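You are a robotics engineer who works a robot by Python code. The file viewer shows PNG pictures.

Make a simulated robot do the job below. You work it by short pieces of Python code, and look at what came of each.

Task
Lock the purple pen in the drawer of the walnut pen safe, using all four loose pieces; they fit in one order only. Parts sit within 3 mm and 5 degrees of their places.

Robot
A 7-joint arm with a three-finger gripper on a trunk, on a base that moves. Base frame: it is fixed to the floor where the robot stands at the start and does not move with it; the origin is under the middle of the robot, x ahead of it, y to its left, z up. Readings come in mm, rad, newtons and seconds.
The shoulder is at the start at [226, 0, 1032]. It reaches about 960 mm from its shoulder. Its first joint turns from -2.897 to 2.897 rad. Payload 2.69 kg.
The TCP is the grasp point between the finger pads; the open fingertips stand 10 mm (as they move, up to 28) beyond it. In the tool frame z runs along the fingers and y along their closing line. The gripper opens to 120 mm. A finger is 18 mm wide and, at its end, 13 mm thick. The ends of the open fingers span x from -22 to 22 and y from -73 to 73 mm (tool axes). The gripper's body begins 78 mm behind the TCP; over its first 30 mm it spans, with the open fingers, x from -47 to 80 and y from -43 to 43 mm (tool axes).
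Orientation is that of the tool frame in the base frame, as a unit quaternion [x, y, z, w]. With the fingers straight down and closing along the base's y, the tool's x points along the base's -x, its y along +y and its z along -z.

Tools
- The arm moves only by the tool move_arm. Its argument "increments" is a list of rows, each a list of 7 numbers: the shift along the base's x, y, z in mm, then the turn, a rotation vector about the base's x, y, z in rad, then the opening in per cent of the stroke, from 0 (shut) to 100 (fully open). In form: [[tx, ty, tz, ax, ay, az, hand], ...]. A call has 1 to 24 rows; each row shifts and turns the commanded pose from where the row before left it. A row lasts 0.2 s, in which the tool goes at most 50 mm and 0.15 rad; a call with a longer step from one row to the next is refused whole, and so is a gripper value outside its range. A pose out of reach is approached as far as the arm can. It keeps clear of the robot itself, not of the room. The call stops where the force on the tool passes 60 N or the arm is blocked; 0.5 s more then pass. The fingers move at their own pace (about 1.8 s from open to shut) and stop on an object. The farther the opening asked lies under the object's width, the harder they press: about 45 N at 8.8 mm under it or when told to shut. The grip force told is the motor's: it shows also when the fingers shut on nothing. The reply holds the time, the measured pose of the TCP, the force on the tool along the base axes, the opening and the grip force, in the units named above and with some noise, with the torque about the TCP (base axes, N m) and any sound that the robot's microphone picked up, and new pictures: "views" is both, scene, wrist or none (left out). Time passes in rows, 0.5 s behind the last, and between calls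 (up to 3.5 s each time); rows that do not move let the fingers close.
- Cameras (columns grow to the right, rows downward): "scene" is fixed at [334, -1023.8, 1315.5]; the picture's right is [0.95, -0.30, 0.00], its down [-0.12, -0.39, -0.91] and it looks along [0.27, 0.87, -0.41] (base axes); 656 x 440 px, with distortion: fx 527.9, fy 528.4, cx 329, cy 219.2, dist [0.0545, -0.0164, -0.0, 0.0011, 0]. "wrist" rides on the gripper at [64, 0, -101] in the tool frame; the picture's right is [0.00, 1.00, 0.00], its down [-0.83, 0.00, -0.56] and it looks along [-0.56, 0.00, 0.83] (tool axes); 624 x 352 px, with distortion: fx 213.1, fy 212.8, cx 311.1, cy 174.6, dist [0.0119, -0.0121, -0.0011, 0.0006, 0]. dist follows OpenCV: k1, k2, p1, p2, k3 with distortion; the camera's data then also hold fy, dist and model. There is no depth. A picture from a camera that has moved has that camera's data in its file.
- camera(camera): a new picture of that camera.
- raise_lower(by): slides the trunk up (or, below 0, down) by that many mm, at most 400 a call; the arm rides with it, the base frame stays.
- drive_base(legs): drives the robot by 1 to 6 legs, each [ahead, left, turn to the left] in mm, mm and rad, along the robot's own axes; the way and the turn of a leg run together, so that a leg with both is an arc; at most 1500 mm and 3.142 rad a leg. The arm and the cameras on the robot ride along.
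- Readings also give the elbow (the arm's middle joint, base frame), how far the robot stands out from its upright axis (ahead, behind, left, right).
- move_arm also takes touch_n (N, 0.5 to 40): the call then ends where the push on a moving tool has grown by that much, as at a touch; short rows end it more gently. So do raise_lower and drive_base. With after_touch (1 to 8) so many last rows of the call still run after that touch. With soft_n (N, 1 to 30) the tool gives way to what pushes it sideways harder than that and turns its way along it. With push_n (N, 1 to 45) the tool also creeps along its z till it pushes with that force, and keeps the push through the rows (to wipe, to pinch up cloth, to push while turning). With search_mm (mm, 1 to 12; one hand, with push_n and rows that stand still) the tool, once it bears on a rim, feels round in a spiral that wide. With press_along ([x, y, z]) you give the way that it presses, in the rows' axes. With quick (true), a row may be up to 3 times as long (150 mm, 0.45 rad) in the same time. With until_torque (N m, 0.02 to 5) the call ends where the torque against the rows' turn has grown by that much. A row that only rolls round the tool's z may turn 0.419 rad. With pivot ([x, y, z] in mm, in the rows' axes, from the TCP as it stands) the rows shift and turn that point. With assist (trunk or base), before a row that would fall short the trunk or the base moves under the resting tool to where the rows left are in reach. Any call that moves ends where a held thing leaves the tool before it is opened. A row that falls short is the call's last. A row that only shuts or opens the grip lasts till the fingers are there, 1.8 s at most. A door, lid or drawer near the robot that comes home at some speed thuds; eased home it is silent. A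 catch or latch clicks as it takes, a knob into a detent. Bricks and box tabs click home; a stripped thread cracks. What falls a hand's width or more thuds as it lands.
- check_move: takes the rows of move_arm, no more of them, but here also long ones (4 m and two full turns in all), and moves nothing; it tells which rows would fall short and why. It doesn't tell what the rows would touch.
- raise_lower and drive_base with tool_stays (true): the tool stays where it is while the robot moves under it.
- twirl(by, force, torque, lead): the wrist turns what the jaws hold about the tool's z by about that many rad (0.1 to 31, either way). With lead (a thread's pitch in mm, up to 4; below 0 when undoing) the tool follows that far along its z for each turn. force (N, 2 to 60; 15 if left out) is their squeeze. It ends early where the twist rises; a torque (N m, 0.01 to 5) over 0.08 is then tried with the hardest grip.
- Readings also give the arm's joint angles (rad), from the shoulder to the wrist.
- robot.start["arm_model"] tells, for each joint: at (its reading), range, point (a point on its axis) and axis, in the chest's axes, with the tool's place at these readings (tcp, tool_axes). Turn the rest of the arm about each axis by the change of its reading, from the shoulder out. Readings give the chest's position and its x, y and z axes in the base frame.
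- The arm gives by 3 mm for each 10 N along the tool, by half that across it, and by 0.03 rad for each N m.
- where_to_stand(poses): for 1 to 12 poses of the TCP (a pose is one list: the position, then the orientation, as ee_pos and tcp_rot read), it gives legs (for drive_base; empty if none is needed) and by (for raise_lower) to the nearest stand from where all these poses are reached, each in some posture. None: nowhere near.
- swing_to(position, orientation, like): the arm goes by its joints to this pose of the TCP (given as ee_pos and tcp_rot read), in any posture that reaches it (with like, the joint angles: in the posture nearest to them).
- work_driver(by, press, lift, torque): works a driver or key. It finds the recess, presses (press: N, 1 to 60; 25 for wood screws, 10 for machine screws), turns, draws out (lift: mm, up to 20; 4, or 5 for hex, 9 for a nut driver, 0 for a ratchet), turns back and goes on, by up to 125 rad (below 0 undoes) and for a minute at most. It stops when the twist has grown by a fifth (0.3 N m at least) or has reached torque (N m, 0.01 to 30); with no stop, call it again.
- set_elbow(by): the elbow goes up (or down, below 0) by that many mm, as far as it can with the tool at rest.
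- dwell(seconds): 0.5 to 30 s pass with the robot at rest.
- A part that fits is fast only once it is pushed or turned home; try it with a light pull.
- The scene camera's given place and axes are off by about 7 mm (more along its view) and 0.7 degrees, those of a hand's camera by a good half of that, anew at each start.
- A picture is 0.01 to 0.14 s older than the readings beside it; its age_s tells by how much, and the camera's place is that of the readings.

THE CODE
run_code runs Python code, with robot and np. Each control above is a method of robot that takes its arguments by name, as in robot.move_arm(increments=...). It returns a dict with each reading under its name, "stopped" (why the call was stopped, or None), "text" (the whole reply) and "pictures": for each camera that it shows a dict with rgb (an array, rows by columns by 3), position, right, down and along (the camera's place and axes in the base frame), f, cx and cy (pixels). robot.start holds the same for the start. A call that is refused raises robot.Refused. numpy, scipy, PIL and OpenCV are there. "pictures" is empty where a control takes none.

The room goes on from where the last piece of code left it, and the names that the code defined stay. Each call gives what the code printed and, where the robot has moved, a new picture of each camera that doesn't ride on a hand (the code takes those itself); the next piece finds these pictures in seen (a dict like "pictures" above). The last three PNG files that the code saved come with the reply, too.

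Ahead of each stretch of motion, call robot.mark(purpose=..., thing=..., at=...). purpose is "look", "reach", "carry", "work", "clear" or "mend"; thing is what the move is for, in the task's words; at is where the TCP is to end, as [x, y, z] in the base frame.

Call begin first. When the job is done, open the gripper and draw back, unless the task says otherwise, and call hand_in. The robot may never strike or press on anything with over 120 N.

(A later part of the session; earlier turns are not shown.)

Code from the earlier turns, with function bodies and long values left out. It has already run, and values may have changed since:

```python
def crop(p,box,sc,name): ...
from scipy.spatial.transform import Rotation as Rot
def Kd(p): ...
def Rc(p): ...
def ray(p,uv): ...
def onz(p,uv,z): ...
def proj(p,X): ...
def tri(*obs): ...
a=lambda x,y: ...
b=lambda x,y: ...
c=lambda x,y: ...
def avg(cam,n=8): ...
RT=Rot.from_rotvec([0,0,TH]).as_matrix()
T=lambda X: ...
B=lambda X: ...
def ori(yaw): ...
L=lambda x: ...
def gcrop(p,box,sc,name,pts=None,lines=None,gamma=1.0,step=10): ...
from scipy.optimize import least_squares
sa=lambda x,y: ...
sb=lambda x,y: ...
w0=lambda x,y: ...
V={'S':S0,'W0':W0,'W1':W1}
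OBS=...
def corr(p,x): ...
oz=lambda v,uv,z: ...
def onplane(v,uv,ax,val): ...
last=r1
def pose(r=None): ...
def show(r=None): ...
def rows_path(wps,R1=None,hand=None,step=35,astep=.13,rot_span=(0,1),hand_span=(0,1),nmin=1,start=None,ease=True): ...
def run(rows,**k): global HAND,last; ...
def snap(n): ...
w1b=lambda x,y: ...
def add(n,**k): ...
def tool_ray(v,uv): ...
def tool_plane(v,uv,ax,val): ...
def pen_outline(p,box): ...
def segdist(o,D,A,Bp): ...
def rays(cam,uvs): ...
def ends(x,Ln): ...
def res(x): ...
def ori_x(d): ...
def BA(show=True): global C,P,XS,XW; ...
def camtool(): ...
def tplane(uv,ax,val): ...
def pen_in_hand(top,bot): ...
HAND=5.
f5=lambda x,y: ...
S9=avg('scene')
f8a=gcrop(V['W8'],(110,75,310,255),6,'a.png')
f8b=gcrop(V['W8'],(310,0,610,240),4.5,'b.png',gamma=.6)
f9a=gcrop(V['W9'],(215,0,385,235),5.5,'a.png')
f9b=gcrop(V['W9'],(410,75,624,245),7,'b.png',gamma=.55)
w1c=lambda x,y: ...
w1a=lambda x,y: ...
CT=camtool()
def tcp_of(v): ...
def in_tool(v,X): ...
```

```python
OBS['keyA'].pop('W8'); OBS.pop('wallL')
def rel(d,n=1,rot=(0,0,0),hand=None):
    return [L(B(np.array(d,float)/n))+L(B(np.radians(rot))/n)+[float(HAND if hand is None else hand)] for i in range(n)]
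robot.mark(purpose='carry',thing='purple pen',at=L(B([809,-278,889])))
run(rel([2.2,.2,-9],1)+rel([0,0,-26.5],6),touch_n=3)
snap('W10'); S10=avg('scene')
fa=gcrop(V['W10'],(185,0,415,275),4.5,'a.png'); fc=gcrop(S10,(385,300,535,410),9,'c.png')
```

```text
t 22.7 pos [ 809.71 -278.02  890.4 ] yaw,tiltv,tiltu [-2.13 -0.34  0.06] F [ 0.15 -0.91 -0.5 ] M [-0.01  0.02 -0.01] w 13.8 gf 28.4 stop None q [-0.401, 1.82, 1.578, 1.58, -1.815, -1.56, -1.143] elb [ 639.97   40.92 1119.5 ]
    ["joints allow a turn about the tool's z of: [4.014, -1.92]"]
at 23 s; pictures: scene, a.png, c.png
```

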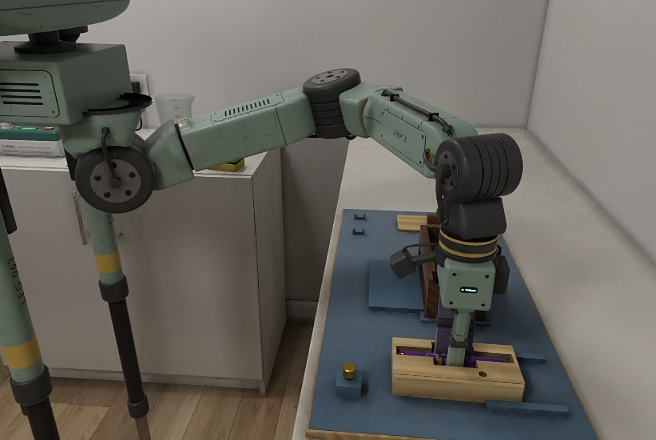

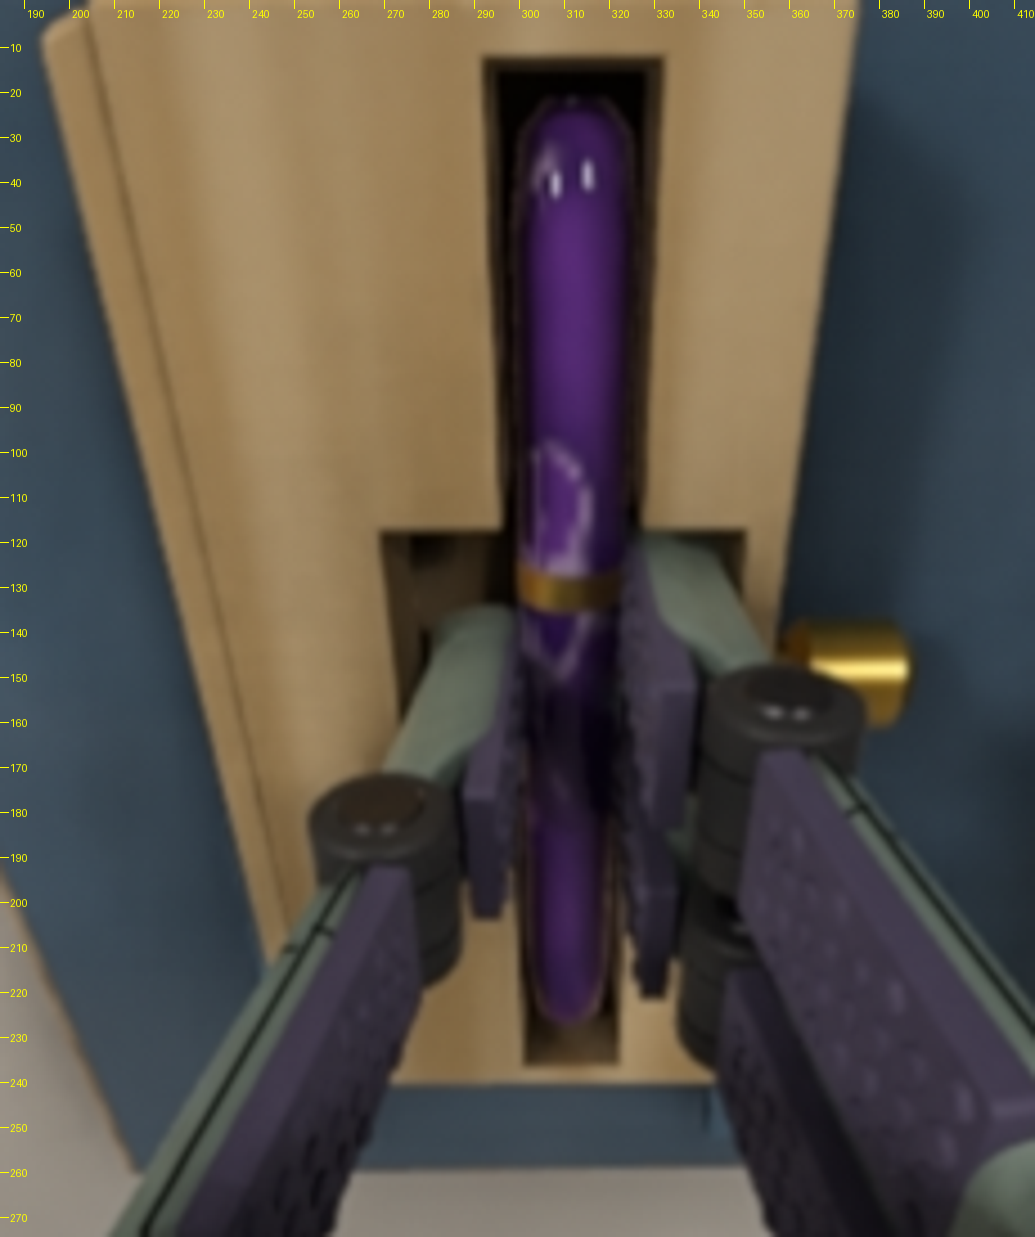

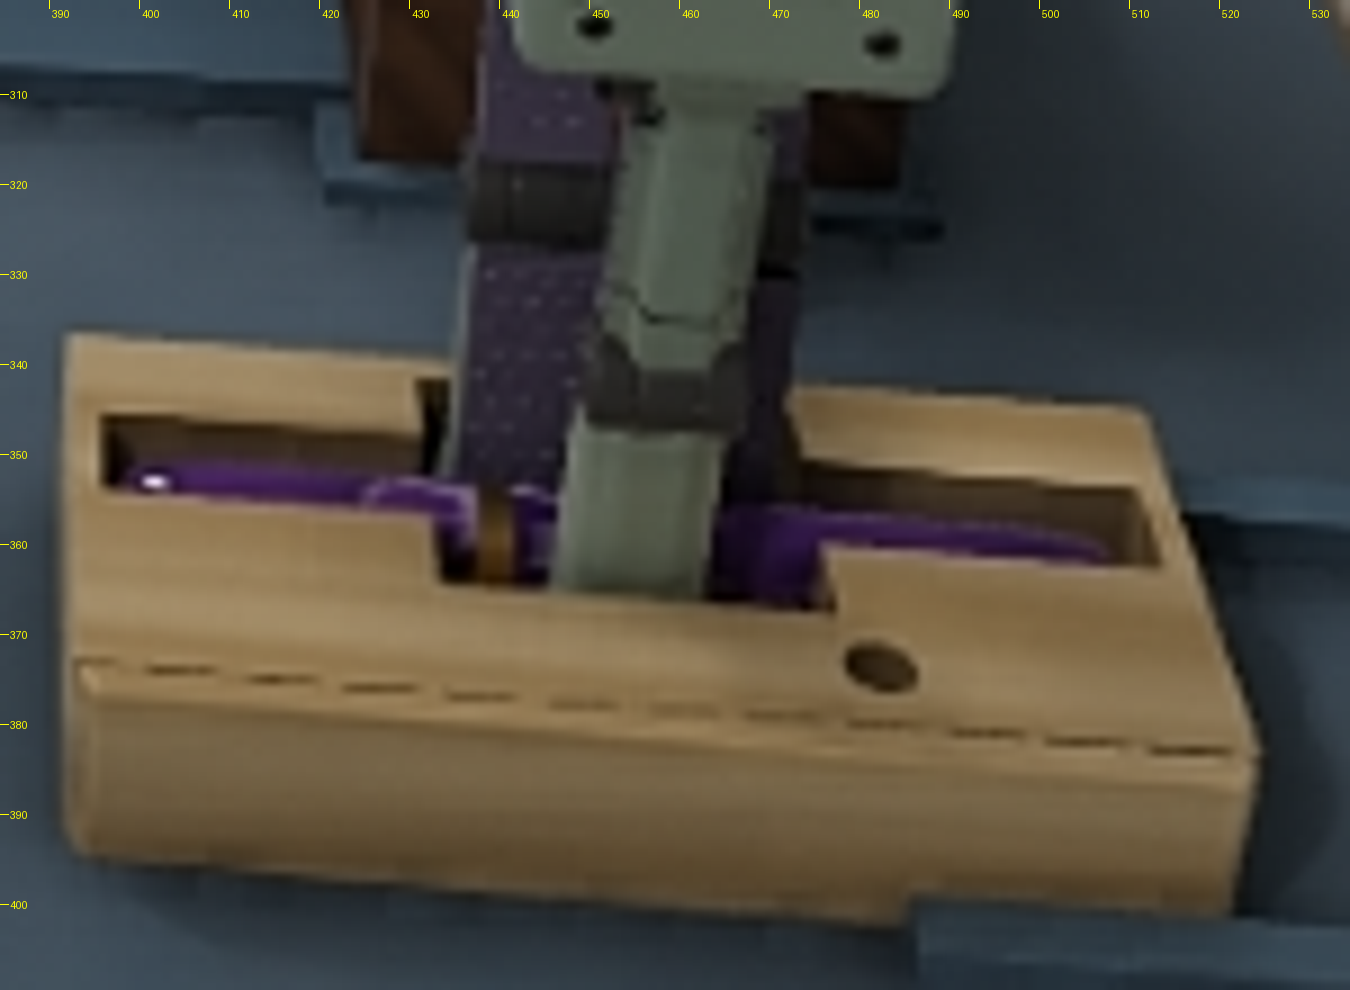

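```python
add('slot1',W10=fa(666,56));add('slot4',W10=fa(481,56));add('slot2',W10=fa(620,1066));add('slot3',W10=fa(524,1066));add('w4',W10=fa(378,529));add('w1',W10=fa(748,529));add('nose1',W10=fa(41,36))
robot.mark(purpose='clear',thing='purple pen',at=L(B([809,-278,918])))
rows=rel([0,0,-1])+rel([0,0,0],hand=14.5)+rel([0,0,29],3,hand=14.5)
run(rows)
robot.mark(purpose='reach',thing='drawer',at=L(B([776,-288.5,886])))
run(rows_path([(795,-283,926),(776,-288.5,918)],ori(-1.8),hand=76,nmin=5))
snap('W11'); S11=avg('scene')
f11=gcrop(V['W11'],(130,0,470,275),4.3,'a.png'); fc=gcrop(S11,(365,280,535,410),8,'c.png')
```

```text
t 24.3 pos [ 811.36 -278.11  919.  ] yaw,tiltv,tiltu [-2.13 -0.36 -0.05] F [-0.15  0.37 -0.7 ] M [ 0.    0.   -0.02] w 17.6 gf 0.1 stop None q [-0.4, 1.861, 1.552, 1.557, -1.855, -1.592, -1.129] elb [ 634.93   38.45 1138.7 ]
    ["joints allow a turn about the tool's z of: [4.014, -1.92]"]
t 25.8 pos [ 776.   -287.76  915.7 ] yaw,tiltv,tiltu [-2.01  0.   -0.  ] F [ 0.41  0.06 -1.2 ] M [ 0.02 -0.    0.  ] w 91.7 gf 0.0 stop None q [-0.417, 1.873, 1.539, 1.67, -1.874, -1.571, -1.227] elb [ 631.71   41.89 1139.6 ]
    ["joints allow a turn about the tool's z of: [4.189, -1.92]"]
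at 26 s; pictures: scene, a.png, c.png
```

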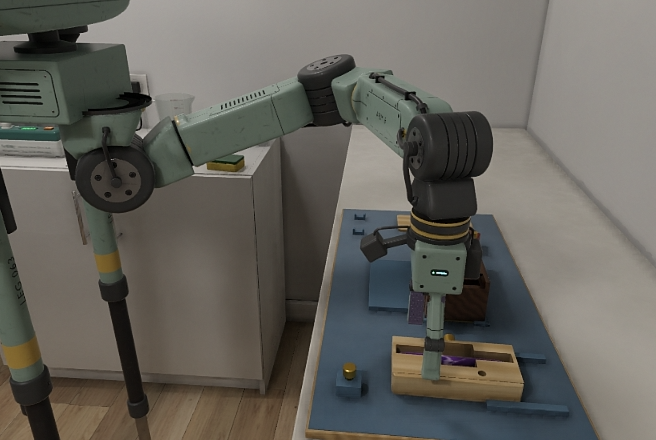

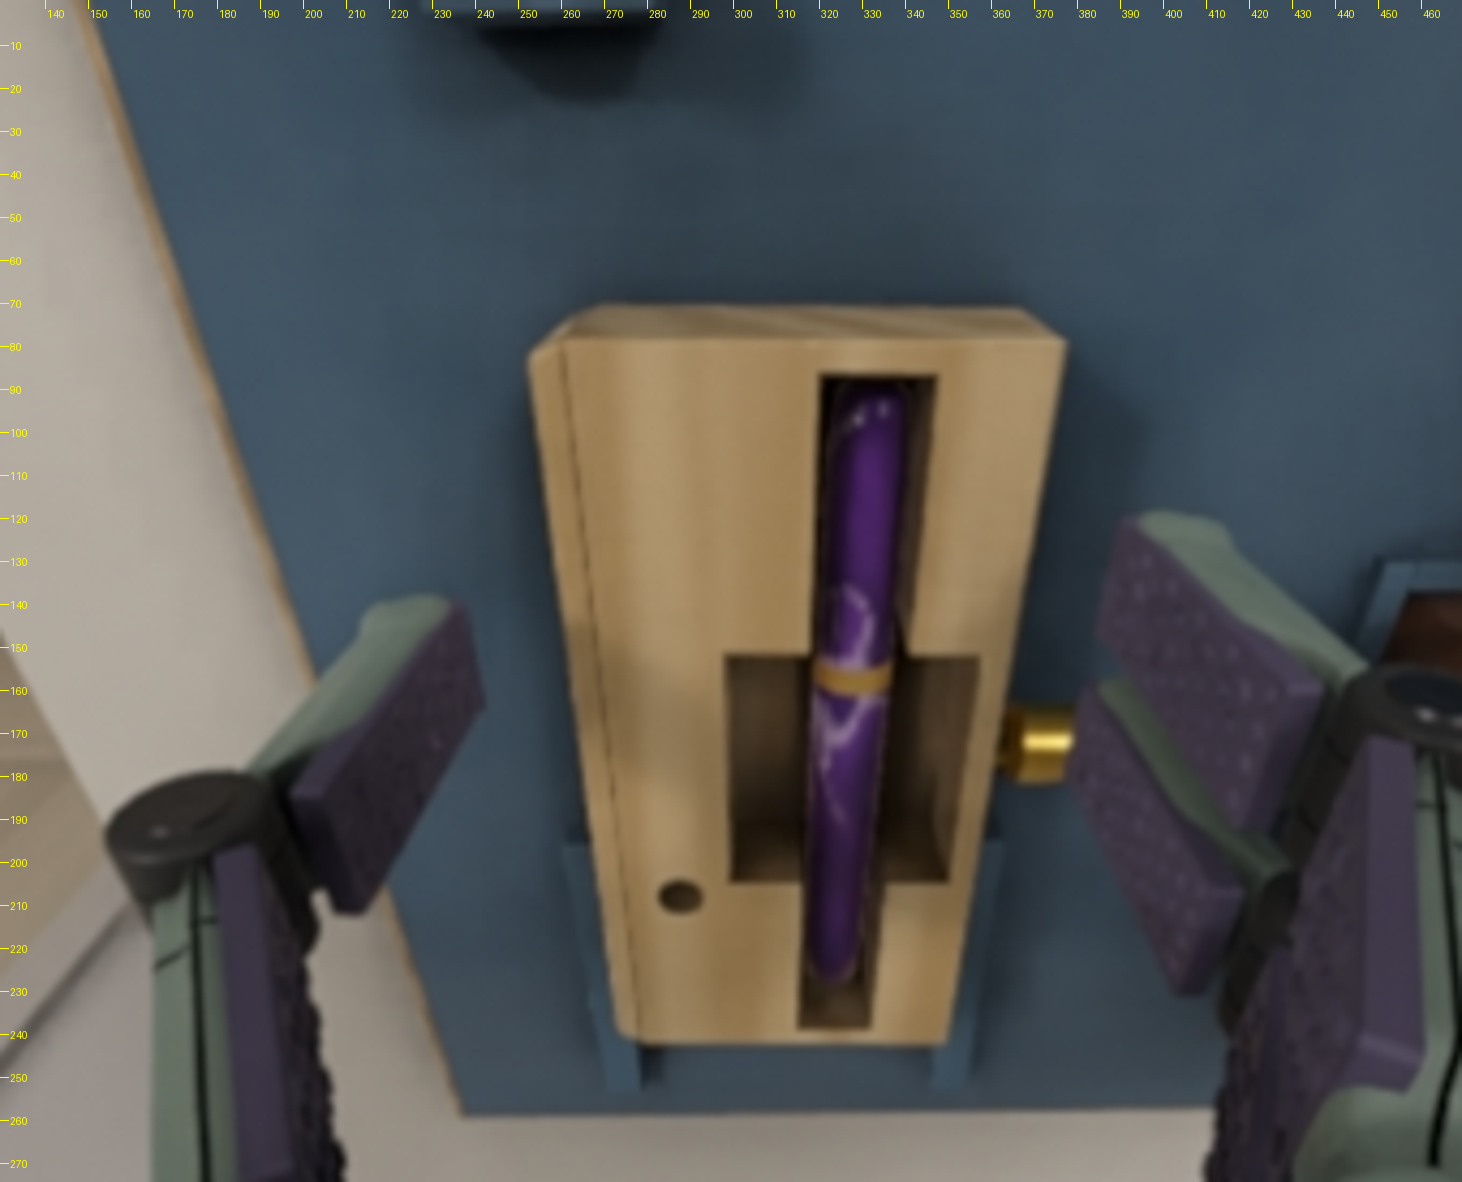

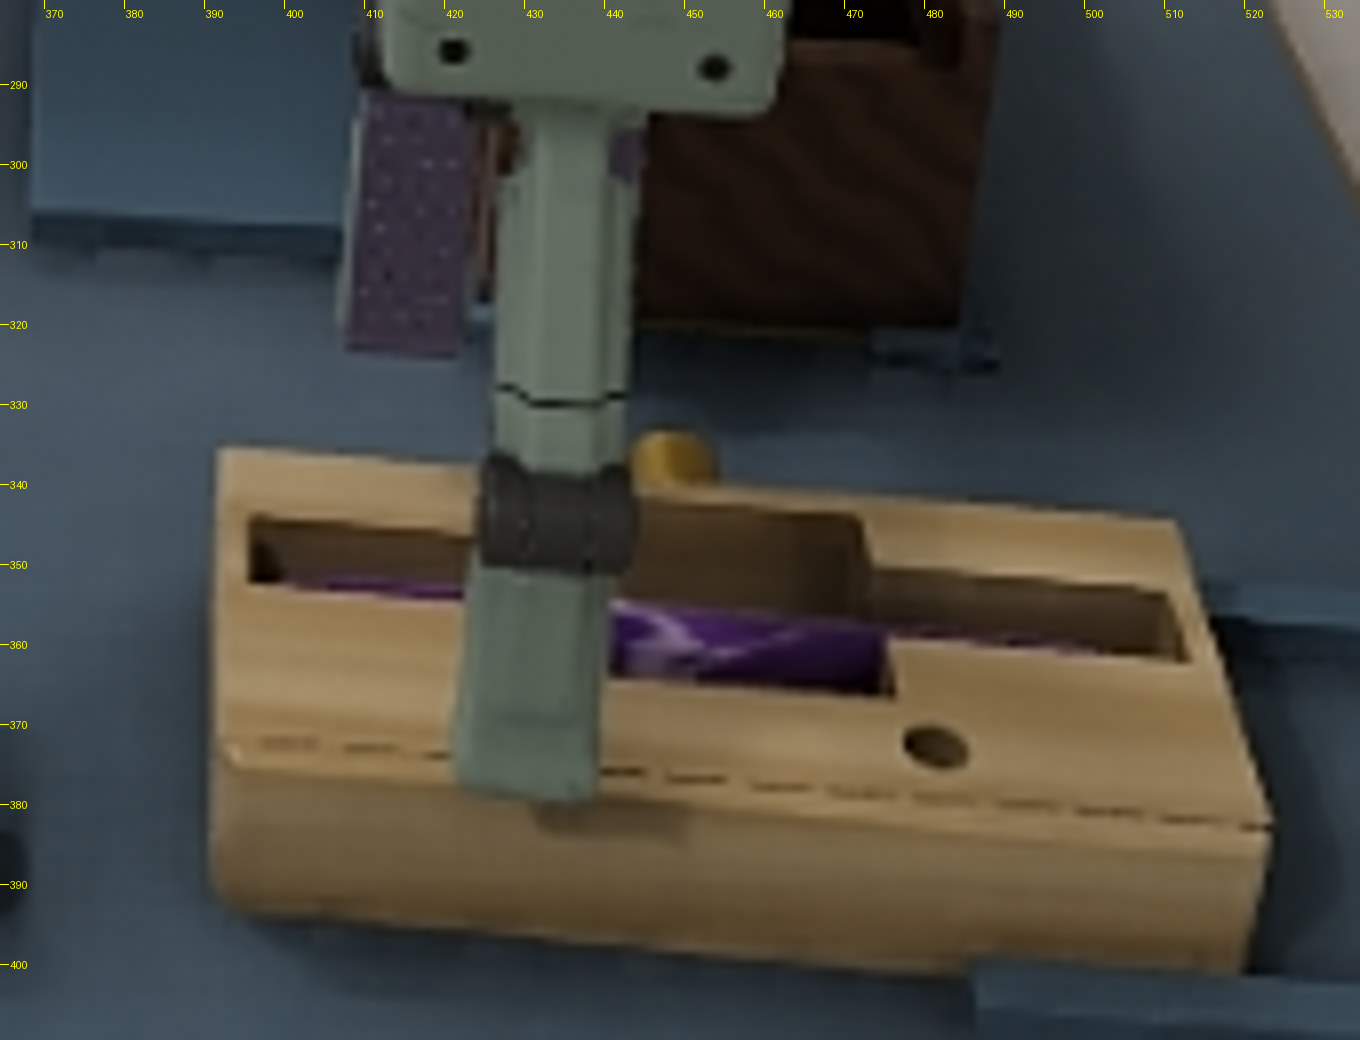

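```python
BA(show=['dr1','dr2','slot1','slot2','slot3','slot4','w1','w4','nose1','openTL','openTR','safeTL','safeNL','safeTR','safeNR','washer','plat1','plat2','drhole'])
CT=camtool(); print(CT['position'])
def pnp(obs,x0=None,ref='W9'):
    # pose of the tool relative to the stored points P (table axes)
    X=np.array([P[n] if isinstance(n,str) else n for n,_ in obs]); U=np.array([u for _,u in obs])
    p0,R0_=tcp_of(ref)
    def rs(x):
        R=R0_@Rot.from_rotvec(x[3:]).as_matrix(); return (proj(CT,(X-p0-x[:3])@R)-U).ravel()
    s=least_squares(rs,np.zeros(6),x_scale='jac'); print('rms',np.std(s.fun)); return p0+s.x[:3],R0_@Rot.from_rotvec(s.x[3:]).as_matrix()
o11=[('dr1',f11(1069,340)),('dr2',f11(947,1046)),('slot1',f11(940,374)),('slot4',f11(818,374)),('slot2',f11(871,1030)),('slot3',f11(796,1030)),('w4',f11(723,653)),('w1',f11(982,654)),('w2',f11(949,884)),('w3',f11(729,884)),('drhole',f11(681,897)),('nose1',f11(527,356))]
p,R=pnp(o11); print(p,R)
for n,_ in o11: print(n,(P[n]-p)@R)
print('knob',tplane(f11(1045,704),2,48),tplane(f11(1040,785),2,48),'bottom',tplane(f11(1022,308),0,((P['dr1']-p)@R)[0]),'back',tplane(f11(617,1033),2,35))
```

```text
scene [1.34 3.27 9.22] [-0.33  0.27  0.2 ] wrist [-0.21  0.3  -0.89] [-0.1   0.09 -0.04]
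washer [846.37 -49.77 898.77] {'S': 0.4, 'W0': 0.3, 'W1': 0.3, 'W5': 0.3, 'W7': 0.3, 'W8': 0.2, 'W9': 0.1}
plat1 [705.02  -4.72 860.32] {'S': 0.3, 'W0': 0.4, 'W1': 0.3, 'W2': 0.3, 'W3': 0.0}
plat2 [ 703.12 -150.25  861.27] {'S': 0.2, 'W1': 0.1}
safeTL [788.79  10.95 922.64] {'S': 0.4, 'W0': 0.3, 'W1': 0.5, 'W5': 0.4, 'W7': 0.2, 'W8': 0.4}
safeTR [872.02   9.79 922.55] {'S': 0.4, 'W0': 0.3, 'W1': 0.6, 'W2': 0.3, 'W4': 0.4, 'W5': 0.2, 'W7': 0.1, 'W8': 0.5}
safeNL [ 785.57 -168.38  922.81] {'S': 0.3, 'W1': 0.4, 'W9': 0.2}
dr1 [ 734.08 -249.52  882.28] {'S': 0.2, 'W1': 0.1, 'W8': 0.4, 'W9': 0.3}
dr2 [ 884.05 -253.57  881.78] {'S': 0.1, 'W1': 0.1, 'W8': 0.1}
drhole [ 836.92 -311.41  882.09] {'S': 0.1, 'W1': 0.1}
slot1 [ 738.11 -266.88  882.4 ] {'S': 0.3, 'W1': 0.3, 'W8': 0.1, 'W9': 0.1, 'W10': 0.1}
slot2 [ 878.73 -271.4   882.06] {'S': 0.3, 'W1': 0.5, 'W8': 0.1, 'W10': 0.2}
slot3 [ 878.03 -288.09  882.07] {'S': 0.1, 'W1': 0.2, 'W10': 0.1}
slot4 [ 737.57 -283.91  882.17] {'S': 0.3, 'W1': 0.2, 'W8': 0.3, 'W9': 0.2, 'W10': 0.1}
w1 [ 783.05 -255.81  882.09] {'S': 0.0, 'W1': 0.1, 'W9': 0.2, 'W10': 0.2}
w4 [ 781.76 -299.69  882.1 ] {'S': 0.3, 'W1': 0.4, 'W8': 0.3, 'W9': 0.0, 'W10': 0.3}
openTL [788.1   -2.94 890.49] {'W7': 0.2, 'W5': 0.1, 'W8': 0.0, 'W1': 0.4}
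safeNR [ 868.28 -170.41  923.22] {'W9': 0.1, 'S': 0.1}
openTR [ 785.8  -153.6   890.13] {'W9': 0.2, 'W1': 0.5}
nose1 [ 734.6  -324.2   882.08] {'W9': 0.1, 'S': 0.2, 'W8': 0.5, 'W10': 0.3}
W0 vs reported cam [-0.46 -0.52 -0.49] in tool by move reading [  63.06   -2.12 -102.64]
W1 vs reported cam [-0.23  0.21  0.61] in tool by move reading [  65.15   -1.6  -102.92]
W2 vs reported cam [-0.47 -0.67  0.47] in tool by move reading [  64.11   -2.31 -104.21]
W3 vs reported cam [ 0.18 -0.79  0.13] in tool by move reading [  64.53   -1.71 -103.58]
W4 vs reported cam [ 0.07 -0.04  0.66] in tool by move reading [  63.7    -1.44 -103.61]
W5 vs reported cam [-1.51 -0.55  0.75] in tool by move reading [  64.05   -0.26 -104.04]
W6 vs reported cam [0. 0. 0.] in tool by move reading [  64.07   -0.8  -102.12]
W7 vs reported cam [-1.14  0.8   0.99] in tool by move reading [  64.92   -2.41 -103.92]
W8 vs reported cam [-0.6   0.08  0.2 ] in tool by move reading [  66.07   -0.75 -103.31]
W9 vs reported cam [-1.31  1.44  1.12] in tool by move reading [  66.77    0.03 -104.12]
W10 vs reported cam [-1.14  0.69  1.77] in tool by move reading [  65.16   -0.32 -103.86]
W11 vs reported cam [0. 0. 0.] in tool by move reading [  65.1    -2.07 -102.91]
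[  64.72   -1.31 -103.44]
rms 0.32470596314868255
[ 774.66 -289.16  915.78] [[-1.    0.03  0.  ]
 [ 0.03  1.    0.  ]
 [-0.    0.   -1.  ]]
dr1 [41.74 38.49 33.41]
dr2 [-108.28   38.37   34.51]
slot1 [37.26 21.25 33.27]
slot4 [37.35  4.21 33.46]
slot2 [-103.43   20.41   34.18]
slot3 [-103.18    3.71   34.13]
w4 [ -7.24 -10.41  33.69]
w1 [-7.37 33.49 33.79]
w2 [-59.    32.33  33.64]
w3 [-58.59 -10.55  33.54]
drhole [-62.69 -20.68  33.9 ]
nose1 [ 39.26 -36.14  33.47]
knob [-25.23  50.12  48.  ] [-44.41  52.31  48.  ] bottom [41.74 38.31 61.55] back [-105.58  -37.56   35.  ]
at 26 s; pictures: none, as the robot has not moved
```

```python
robot.mark(purpose='reach',thing='drawer',at=L(B([775,-287,886])))
run(rel([-1,.9,-10])+rel([0,0,-19.5],3)+rel([0,0,0])+rel([0,0,0],hand=50))
if not last['stopped'] and 70<last['width']<78:
    robot.mark(purpose='carry',thing='drawer',at=L(B([724,-112,895])))
    run(rows_path([(775,-287,920),(760,-280,945)],ori(0),step=16,rot_span=(.5,1)))
snap('W12'); S12=avg('scene')
f12=gcrop(V['W12'],(130,0,470,300),4,'a.png'); fc=gcrop(S12,(355,250,535,410),7,'c.png')
```

```text
t 28.0 pos [ 774.05 -288.01  887.4 ] yaw,tiltv,tiltu [-2.01  0.   -0.  ] F [-0.08  0.29 -0.14] M [-0.02  0.09 -0.02] w 75.8 gf 44.6 stop None q [-0.421, 1.831, 1.571, 1.696, -1.829, -1.539, -1.241] elb [ 639.04   47.23 1125.4 ]
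    ["joints allow a turn about the tool's z of: [4.189, -1.92]"]
t 29.4 pos [ 760.08 -279.31  944.4 ] yaw,tiltv,tiltu [ 0.1   0.34 -0.07] F [-0.74  0.24 -0.7 ] M [-0.01  0.01  0.01] w 75.8 gf 44.8 stop None q [-0.456, 1.906, 1.482, 1.707, -1.92, -1.609, -1.279] elb [ 626.36   56.45 1157.7 ]
    ["joints allow a turn about the tool's z of: [4.363, -1.745]"]
at 29 s; pictures: scene, a.png, c.png
```

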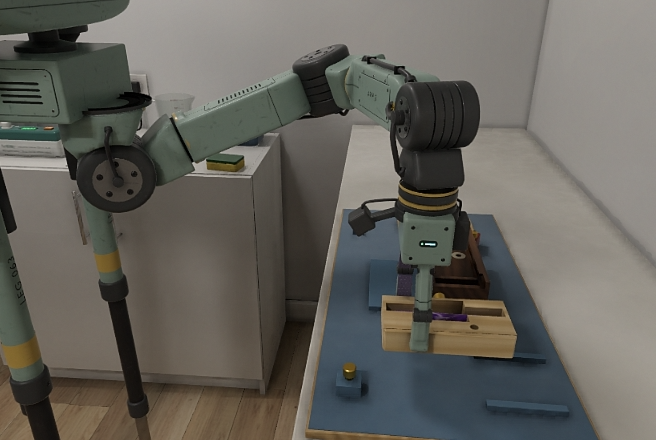

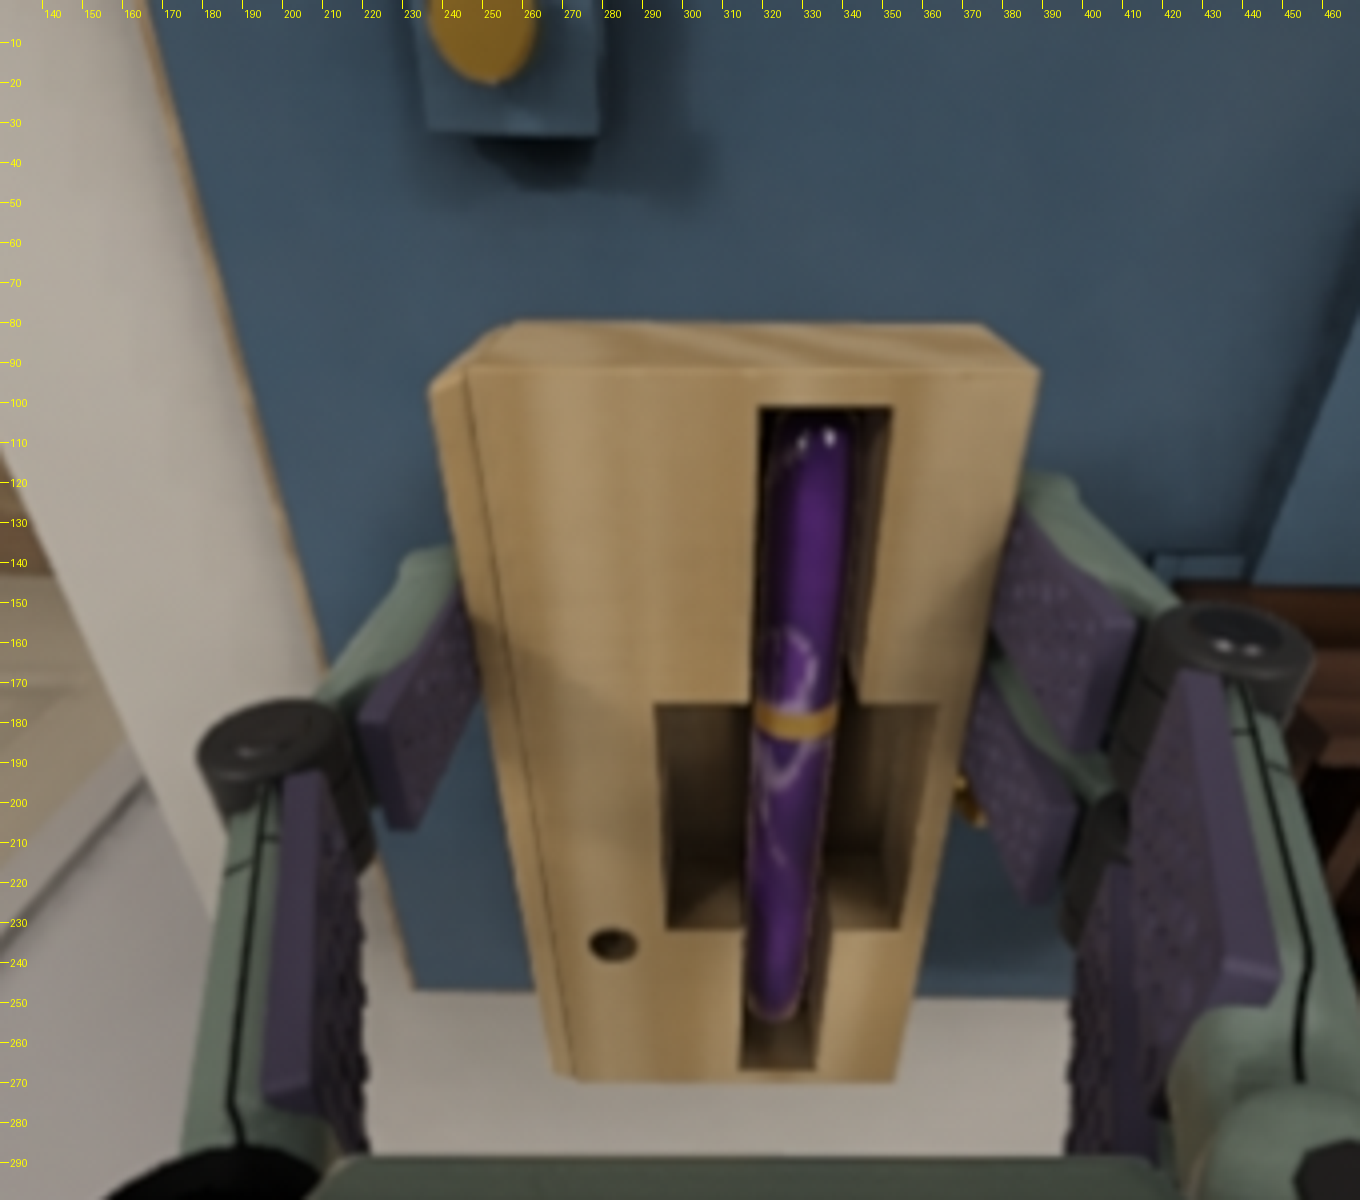

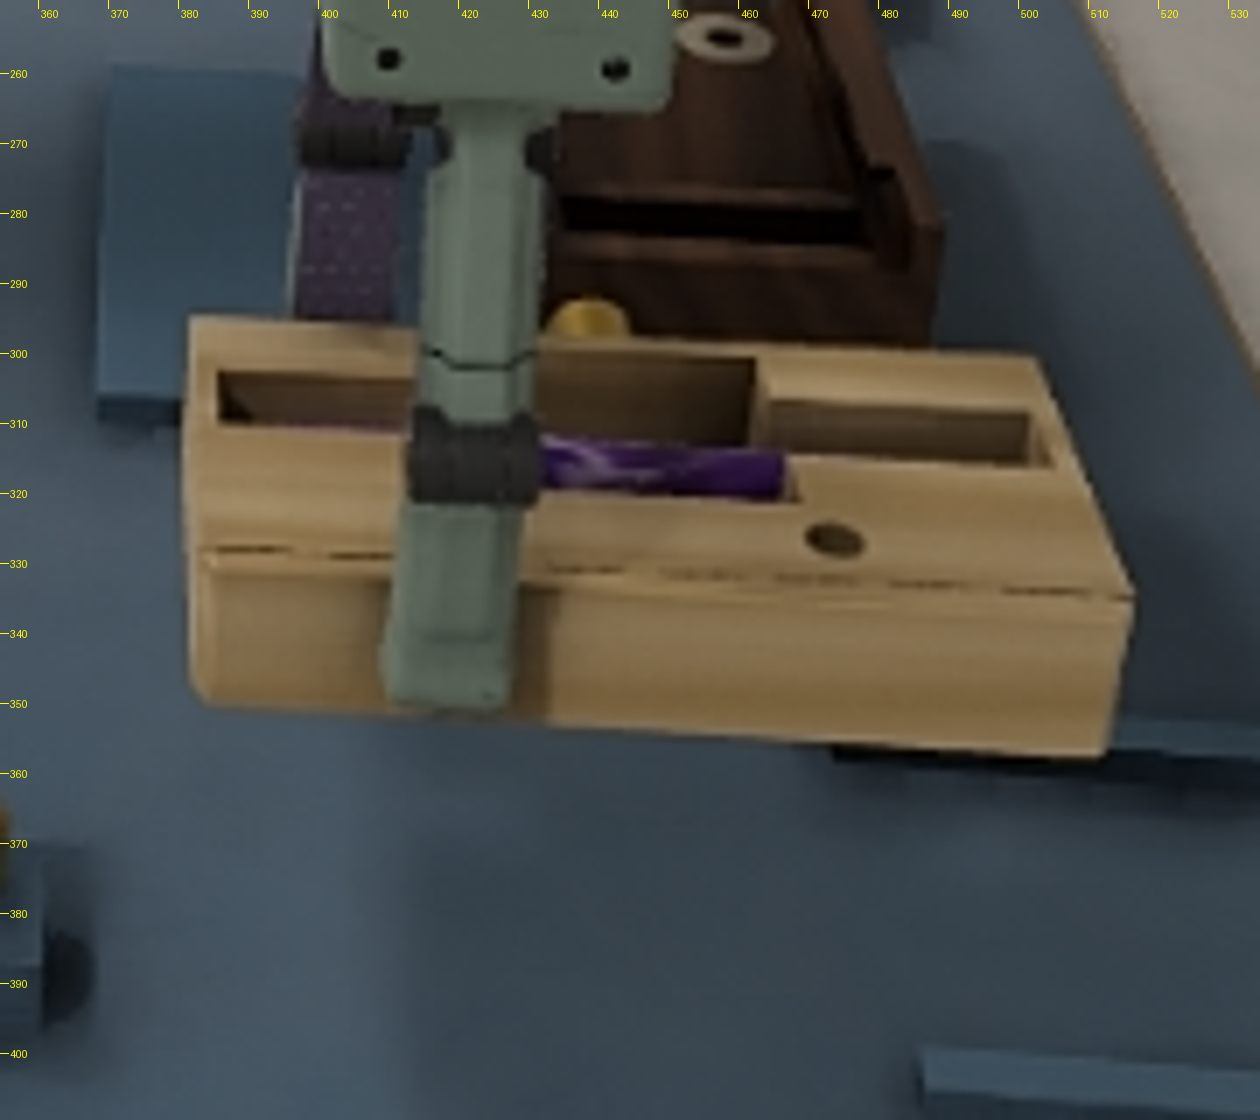

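```python
o12=[('dr1',f12(1042,370)),('dr2',f12(894,1084)),('slot1',f12(895,406)),('slot4',f12(757,406)),('slot2',f12(816,1072)),('slot3',f12(738,1072)),('w4',f12(653,702)),('w1',f12(940,704)),('w2',f12(900,930)),('w3',f12(666,930)),('drhole',f12(613,945)),('nose1',f12(427,389))]
pD,RDr=pnp(o12)
DT={n:(P[n]-pD)@RDr for n,_ in o12}
for n in DT: print(n,DT[n])
print([tplane(f12(*q),2,4.7) for q in[(466,367),(577,1083),(553,1072)]])
SY=np.radians(-1.13); SU=np.array([np.cos(SY),np.sin(SY),0]); SV=np.array([-np.sin(SY),np.cos(SY),0])
oc=(P['openTL']+P['openTR'])/2; print(oc,(P['safeTL']+P['safeNL'])/2)
xc=(DT['dr1'][0]+DT['dr2'][0])/2
tg=oc-SU*(25.5+38)+SV*xc; tg[2]=905; print(tg)
rows=rows_path([(718,-245,952),(716,-140,938),tg],ori(90-1.13),rot_span=(0,.75),step=30,astep=.145)
p=T(last['ee_pos']); R=Rot.from_quat(last['tcp_rot'])
box=np.array([[x,y,z] for x in np.linspace(42,-110,20) for y in(-40,40) for z in(4,35)]+[[x,y,25] for x in(-22,22) for y in(-57,57)]+[[-34,60,28]])
for r_ in rows:
    p=p+T(r_[:3]); R=Rot.from_rotvec(r_[3:6])*R; Q=p+T(R.apply(box))
    d=np.linalg.norm(np.maximum(np.maximum([785,-171,850]-Q,Q-[873,12,924]),0),axis=1).min(); d2=np.linalg.norm(np.maximum(np.maximum([665,-331,850]-Q,Q-[696,-300,887]),0),axis=1).min()
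    print(p,round(d),round(d2))
print(robot.check_move(increments=rows)['text'])
```

```text
rms 0.39392852007445045
dr1 [40.67 37.05  4.84]
dr2 [-109.36   37.27    5.37]
slot1 [36.15 19.82  4.66]
slot4 [36.2   2.78  4.82]
slot2 [-104.55   19.29    5.03]
slot3 [-104.33    2.59    4.96]
w4 [ -8.42 -11.74   4.86]
w1 [-8.46 32.16  5.02]
w2 [-60.09  31.11   4.68]
w3 [-59.77 -11.76   4.51]
drhole [-63.9  -21.89   4.84]
nose1 [ 38.02 -37.58   4.77]
[array([ 40.52, -32.48,   4.7 ]), array([-108.74,  -32.72,    4.7 ]), array([-104.67,  -37.52,    4.7 ])]
[786.95 -78.27 890.31] [787.18 -78.71 922.72]
[ 722.79 -111.35  905.  ]
[ 753.27 -273.76  945.63] 39 32
[ 745.11 -267.01  947.09] 27 32
[ 736.47 -258.45  948.44] 7 32
[ 728.39 -247.73  949.33] 0 33
[ 722.36 -234.73  949.29] 3 34
[ 719.39 -219.91  948.11] 0 42
[ 717.69 -204.51  946.47] 0 55
[ 716.93 -188.94  944.52] 0 71
[ 716.81 -173.59  941.82] 0 89
[ 716.86 -158.79  938.52] 8 107
[ 717.24 -145.04  934.12] 10 116
[ 718.38 -133.56  927.18] 9 125
[ 719.88 -124.35  919.3 ] 8 134
[ 721.43 -117.1   911.62] 6 142
[ 722.79 -111.35  905.  ] 5 147
every row is in reach
at 29 s; pictures: scene
```

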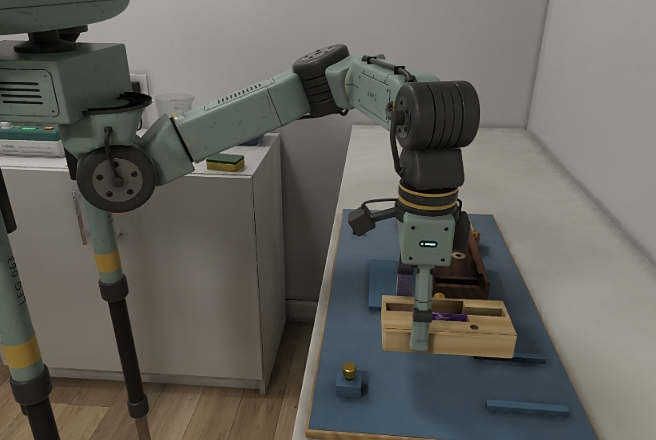

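```python
tg0=tg-SU*4
rows=rows_path([(698,-268,955),(696,-190,948),(713,-122,925),tg0],ori(90-1.13),rot_span=(0,.7),step=30,astep=.145)
p=T(last['ee_pos']); R=Rot.from_quat(last['tcp_rot']); ds=[]
for r_ in rows:
    p=p+T(r_[:3]); R=Rot.from_rotvec(r_[3:6])*R; Q=p+T(R.apply(box))
    ds.append((round(np.linalg.norm(np.maximum(np.maximum([785,-171,850]-Q,Q-[873,12,924]),0),axis=1).min()),round(np.linalg.norm(np.maximum(np.maximum([665,-331,850]-Q,Q-[696,-300,887]),0),axis=1).min())))
print(ds)
if min(d[0] for d in ds[:-4])>=15:
    robot.mark(purpose='carry',thing='drawer',at=L(B([tg[0],tg[1],895])))
    run(rows); snap('W13'); S13=avg('scene')
    f13=gcrop(V['W13'],(0,0,400,300),3.7,'a.png',gamma=.7); fc=gcrop(S13,(335,200,505,340),7,'c.png')
```

```text
[(43, 31), (36, 30), (20, 30), (3, 30), (22, 31), (16, 31), (0, 36), (3, 49), (14, 67), (24, 86), (24, 101), (21, 113), (17, 125), (14, 136), (11, 143), (9, 148)]
at 29 s; pictures: none, as the robot has not moved
```

```python
def clear(rows):
    p=T(last['ee_pos']); R=Rot.from_quat(last['tcp_rot']); ds=[]
    for r_ in rows:
      for k in range(2):
        p=p+T(r_[:3])/2; R=Rot.from_rotvec(np.array(r_[3:6])/2)*R; Q=p+T(R.apply(box))
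        ds.append((round(np.linalg.norm(np.maximum(np.maximum([785,-171,850]-Q,Q-[873,12,924]),0),axis=1).min()),round(np.linalg.norm(np.maximum(np.maximum([665,-331,850]-Q,Q-[696,-300,887]),0),axis=1).min())))
    return np.array(ds)
best=None
for z in (955,962,970):
  for sp in [(0,.55),(0,.6),(.1,.65),(.15,.7)]:
    rows=rows_path([(698,-280,z),(692,-200,z-3),(712,-124,926),tg0],ori(90-1.13),rot_span=sp,step=30,astep=.147)
    d=clear(rows); print(z,sp,len(rows),d[:-8].min(0))
    if d[:-8,0].min()>=17 and (best is None or len(rows)<len(best)): best=rows
if best:
    robot.mark(purpose='carry',thing='drawer',at=L(B([tg[0],tg[1],895])))
    run(best); snap('W13'); S13=avg('scene')
    f13=gcrop(V['W13'],(0,0,400,300),3.7,'a.png',gamma=.7); fc=gcrop(S13,(335,200,505,340),7,'c.png')
```

```text
955 (0, 0.55) 20 [ 0 31]
955 (0, 0.6) 18 [ 0 30]
955 (0.1, 0.65) 20 [ 0 26]
955 (0.15, 0.7) 20 [ 0 26]
962 (0, 0.55) 20 [ 1 32]
962 (0, 0.6) 18 [ 1 32]
962 (0.1, 0.65) 20 [ 0 28]
962 (0.15, 0.7) 20 [ 0 28]
970 (0, 0.55) 20 [ 8 32]
970 (0, 0.6) 18 [ 9 32]
970 (0.1, 0.65) 20 [ 7 29]
970 (0.15, 0.7) 20 [ 4 29]
at 29 s; pictures: none, as the robot has not moved
```

```python
from scipy.interpolate import PchipInterpolator
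def rows_keys(keys,R1=None,rot=None,hand=None):
    # keys: [(row index, position)], rot: (first,last) row of the turn
    p0=T(last['ee_pos']); n=keys[-1][0]; f=PchipInterpolator([0]+[k for k,_ in keys],[p0]+[np.array(q,float) for _,q in keys]); Pp=f(np.arange(n+1))
    rv=np.zeros(3) if R1 is None else (R1*Rot.from_quat(last['tcp_rot']).inv()).as_rotvec(); rot=rot or (0,n)
    fr=np.clip((np.arange(n+1)-rot[0])/(rot[1]-rot[0]),0,1)
    hs=[HAND]*n
    for k,h in (hand or []): hs[k:]=[h]*(n-k)
    return [L(B(Pp[i+1]-Pp[i]))+L(rv*(fr[i+1]-fr[i]))+[float(hs[i])] for i in range(n)]
rows=rows_keys([(4,(712,-282,952)),(8,(695,-245,950)),(11,(700,-185,940)),(14,(714,-125,920)),(16,tg0)],ori(90-1.13),(0,11))
d=clear(rows); print(d.T, max(np.linalg.norm(r_[:3]) for r_ in rows))
if d[:-6,0].min()>=15:
    robot.mark(purpose='carry',thing='drawer',at=L(B([tg[0],tg[1],895])))
    run(rows); snap('W13'); S13=avg('scene')
    f13=gcrop(V['W13'],(0,0,400,300),3.7,'a.png',gamma=.7); fc=gcrop(S13,(335,200,505,340),7,'c.png')
```

```text
[[ 47  48  48  42  35  29  24  18  16  22  32  42  30  17   4   7  12  18
   24  30  29  28  26  24  21  18  16  14  12  11  10   9]
 [ 30  29  28  29  29  30  31  31  31  31  30  30  30  31  32  33  36  41
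   50  61  70  76  86  97 108 118 126 134 138 143 145 148]] 23.981471020445117
at 29 s; pictures: none, as the robot has not moved
```

```python
box=np.r_[box,[[-110,y,z] for y in np.linspace(-40,40,17) for z in(4,35)]]
rows=rows_keys([(3,(722,-282,970)),(8,(694,-250,975)),(11,(699,-185,958)),(14,(714,-124,920)),(16,tg0)],ori(90-1.13),(0,11))
d=clear(rows); print(d.T, max(np.linalg.norm(r_[:3]) for r_ in rows))
if d[:-6,0].min()>=15:
    robot.mark(purpose='carry',thing='drawer',at=L(B([tg[0],tg[1],895])))
    run(rows); snap('W13'); S13=avg('scene')
    f13=gcrop(V['W13'],(0,0,400,300),3.7,'a.png',gamma=.7); fc=gcrop(S13,(335,200,505,340),7,'c.png')
```

```text
[[ 47  48  48  42  36  31  25  21  19  23  24  25  23  21  18  18  20  23
   27  32  33  30  27  24  21  18  16  14  12  11  10   9]
 [ 33  36  40  44  46  49  49  50  51  51  52  53  53  54  55  55  56  58
   62  70  77  82  91 100 110 120 127 135 139 143 145 148]] 27.52688445159203
t 33.1 pos [ 719.38 -111.32  906.3 ] yaw,tiltv,tiltu [89.    0.28  0.19] F [-0.43  0.8  -2.  ] M [-0.06 -0.01 -0.03] w 75.8 gf 45.2 stop None q [-0.951, 1.848, 1.438, 2.058, -1.88, -1.56, -2.679] elb [ 536.26  196.17 1137.4 ]
    ["joints allow a turn about the tool's z of: [5.76, -0.349]"]
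at 33 s; pictures: scene, a.png, c.png
```

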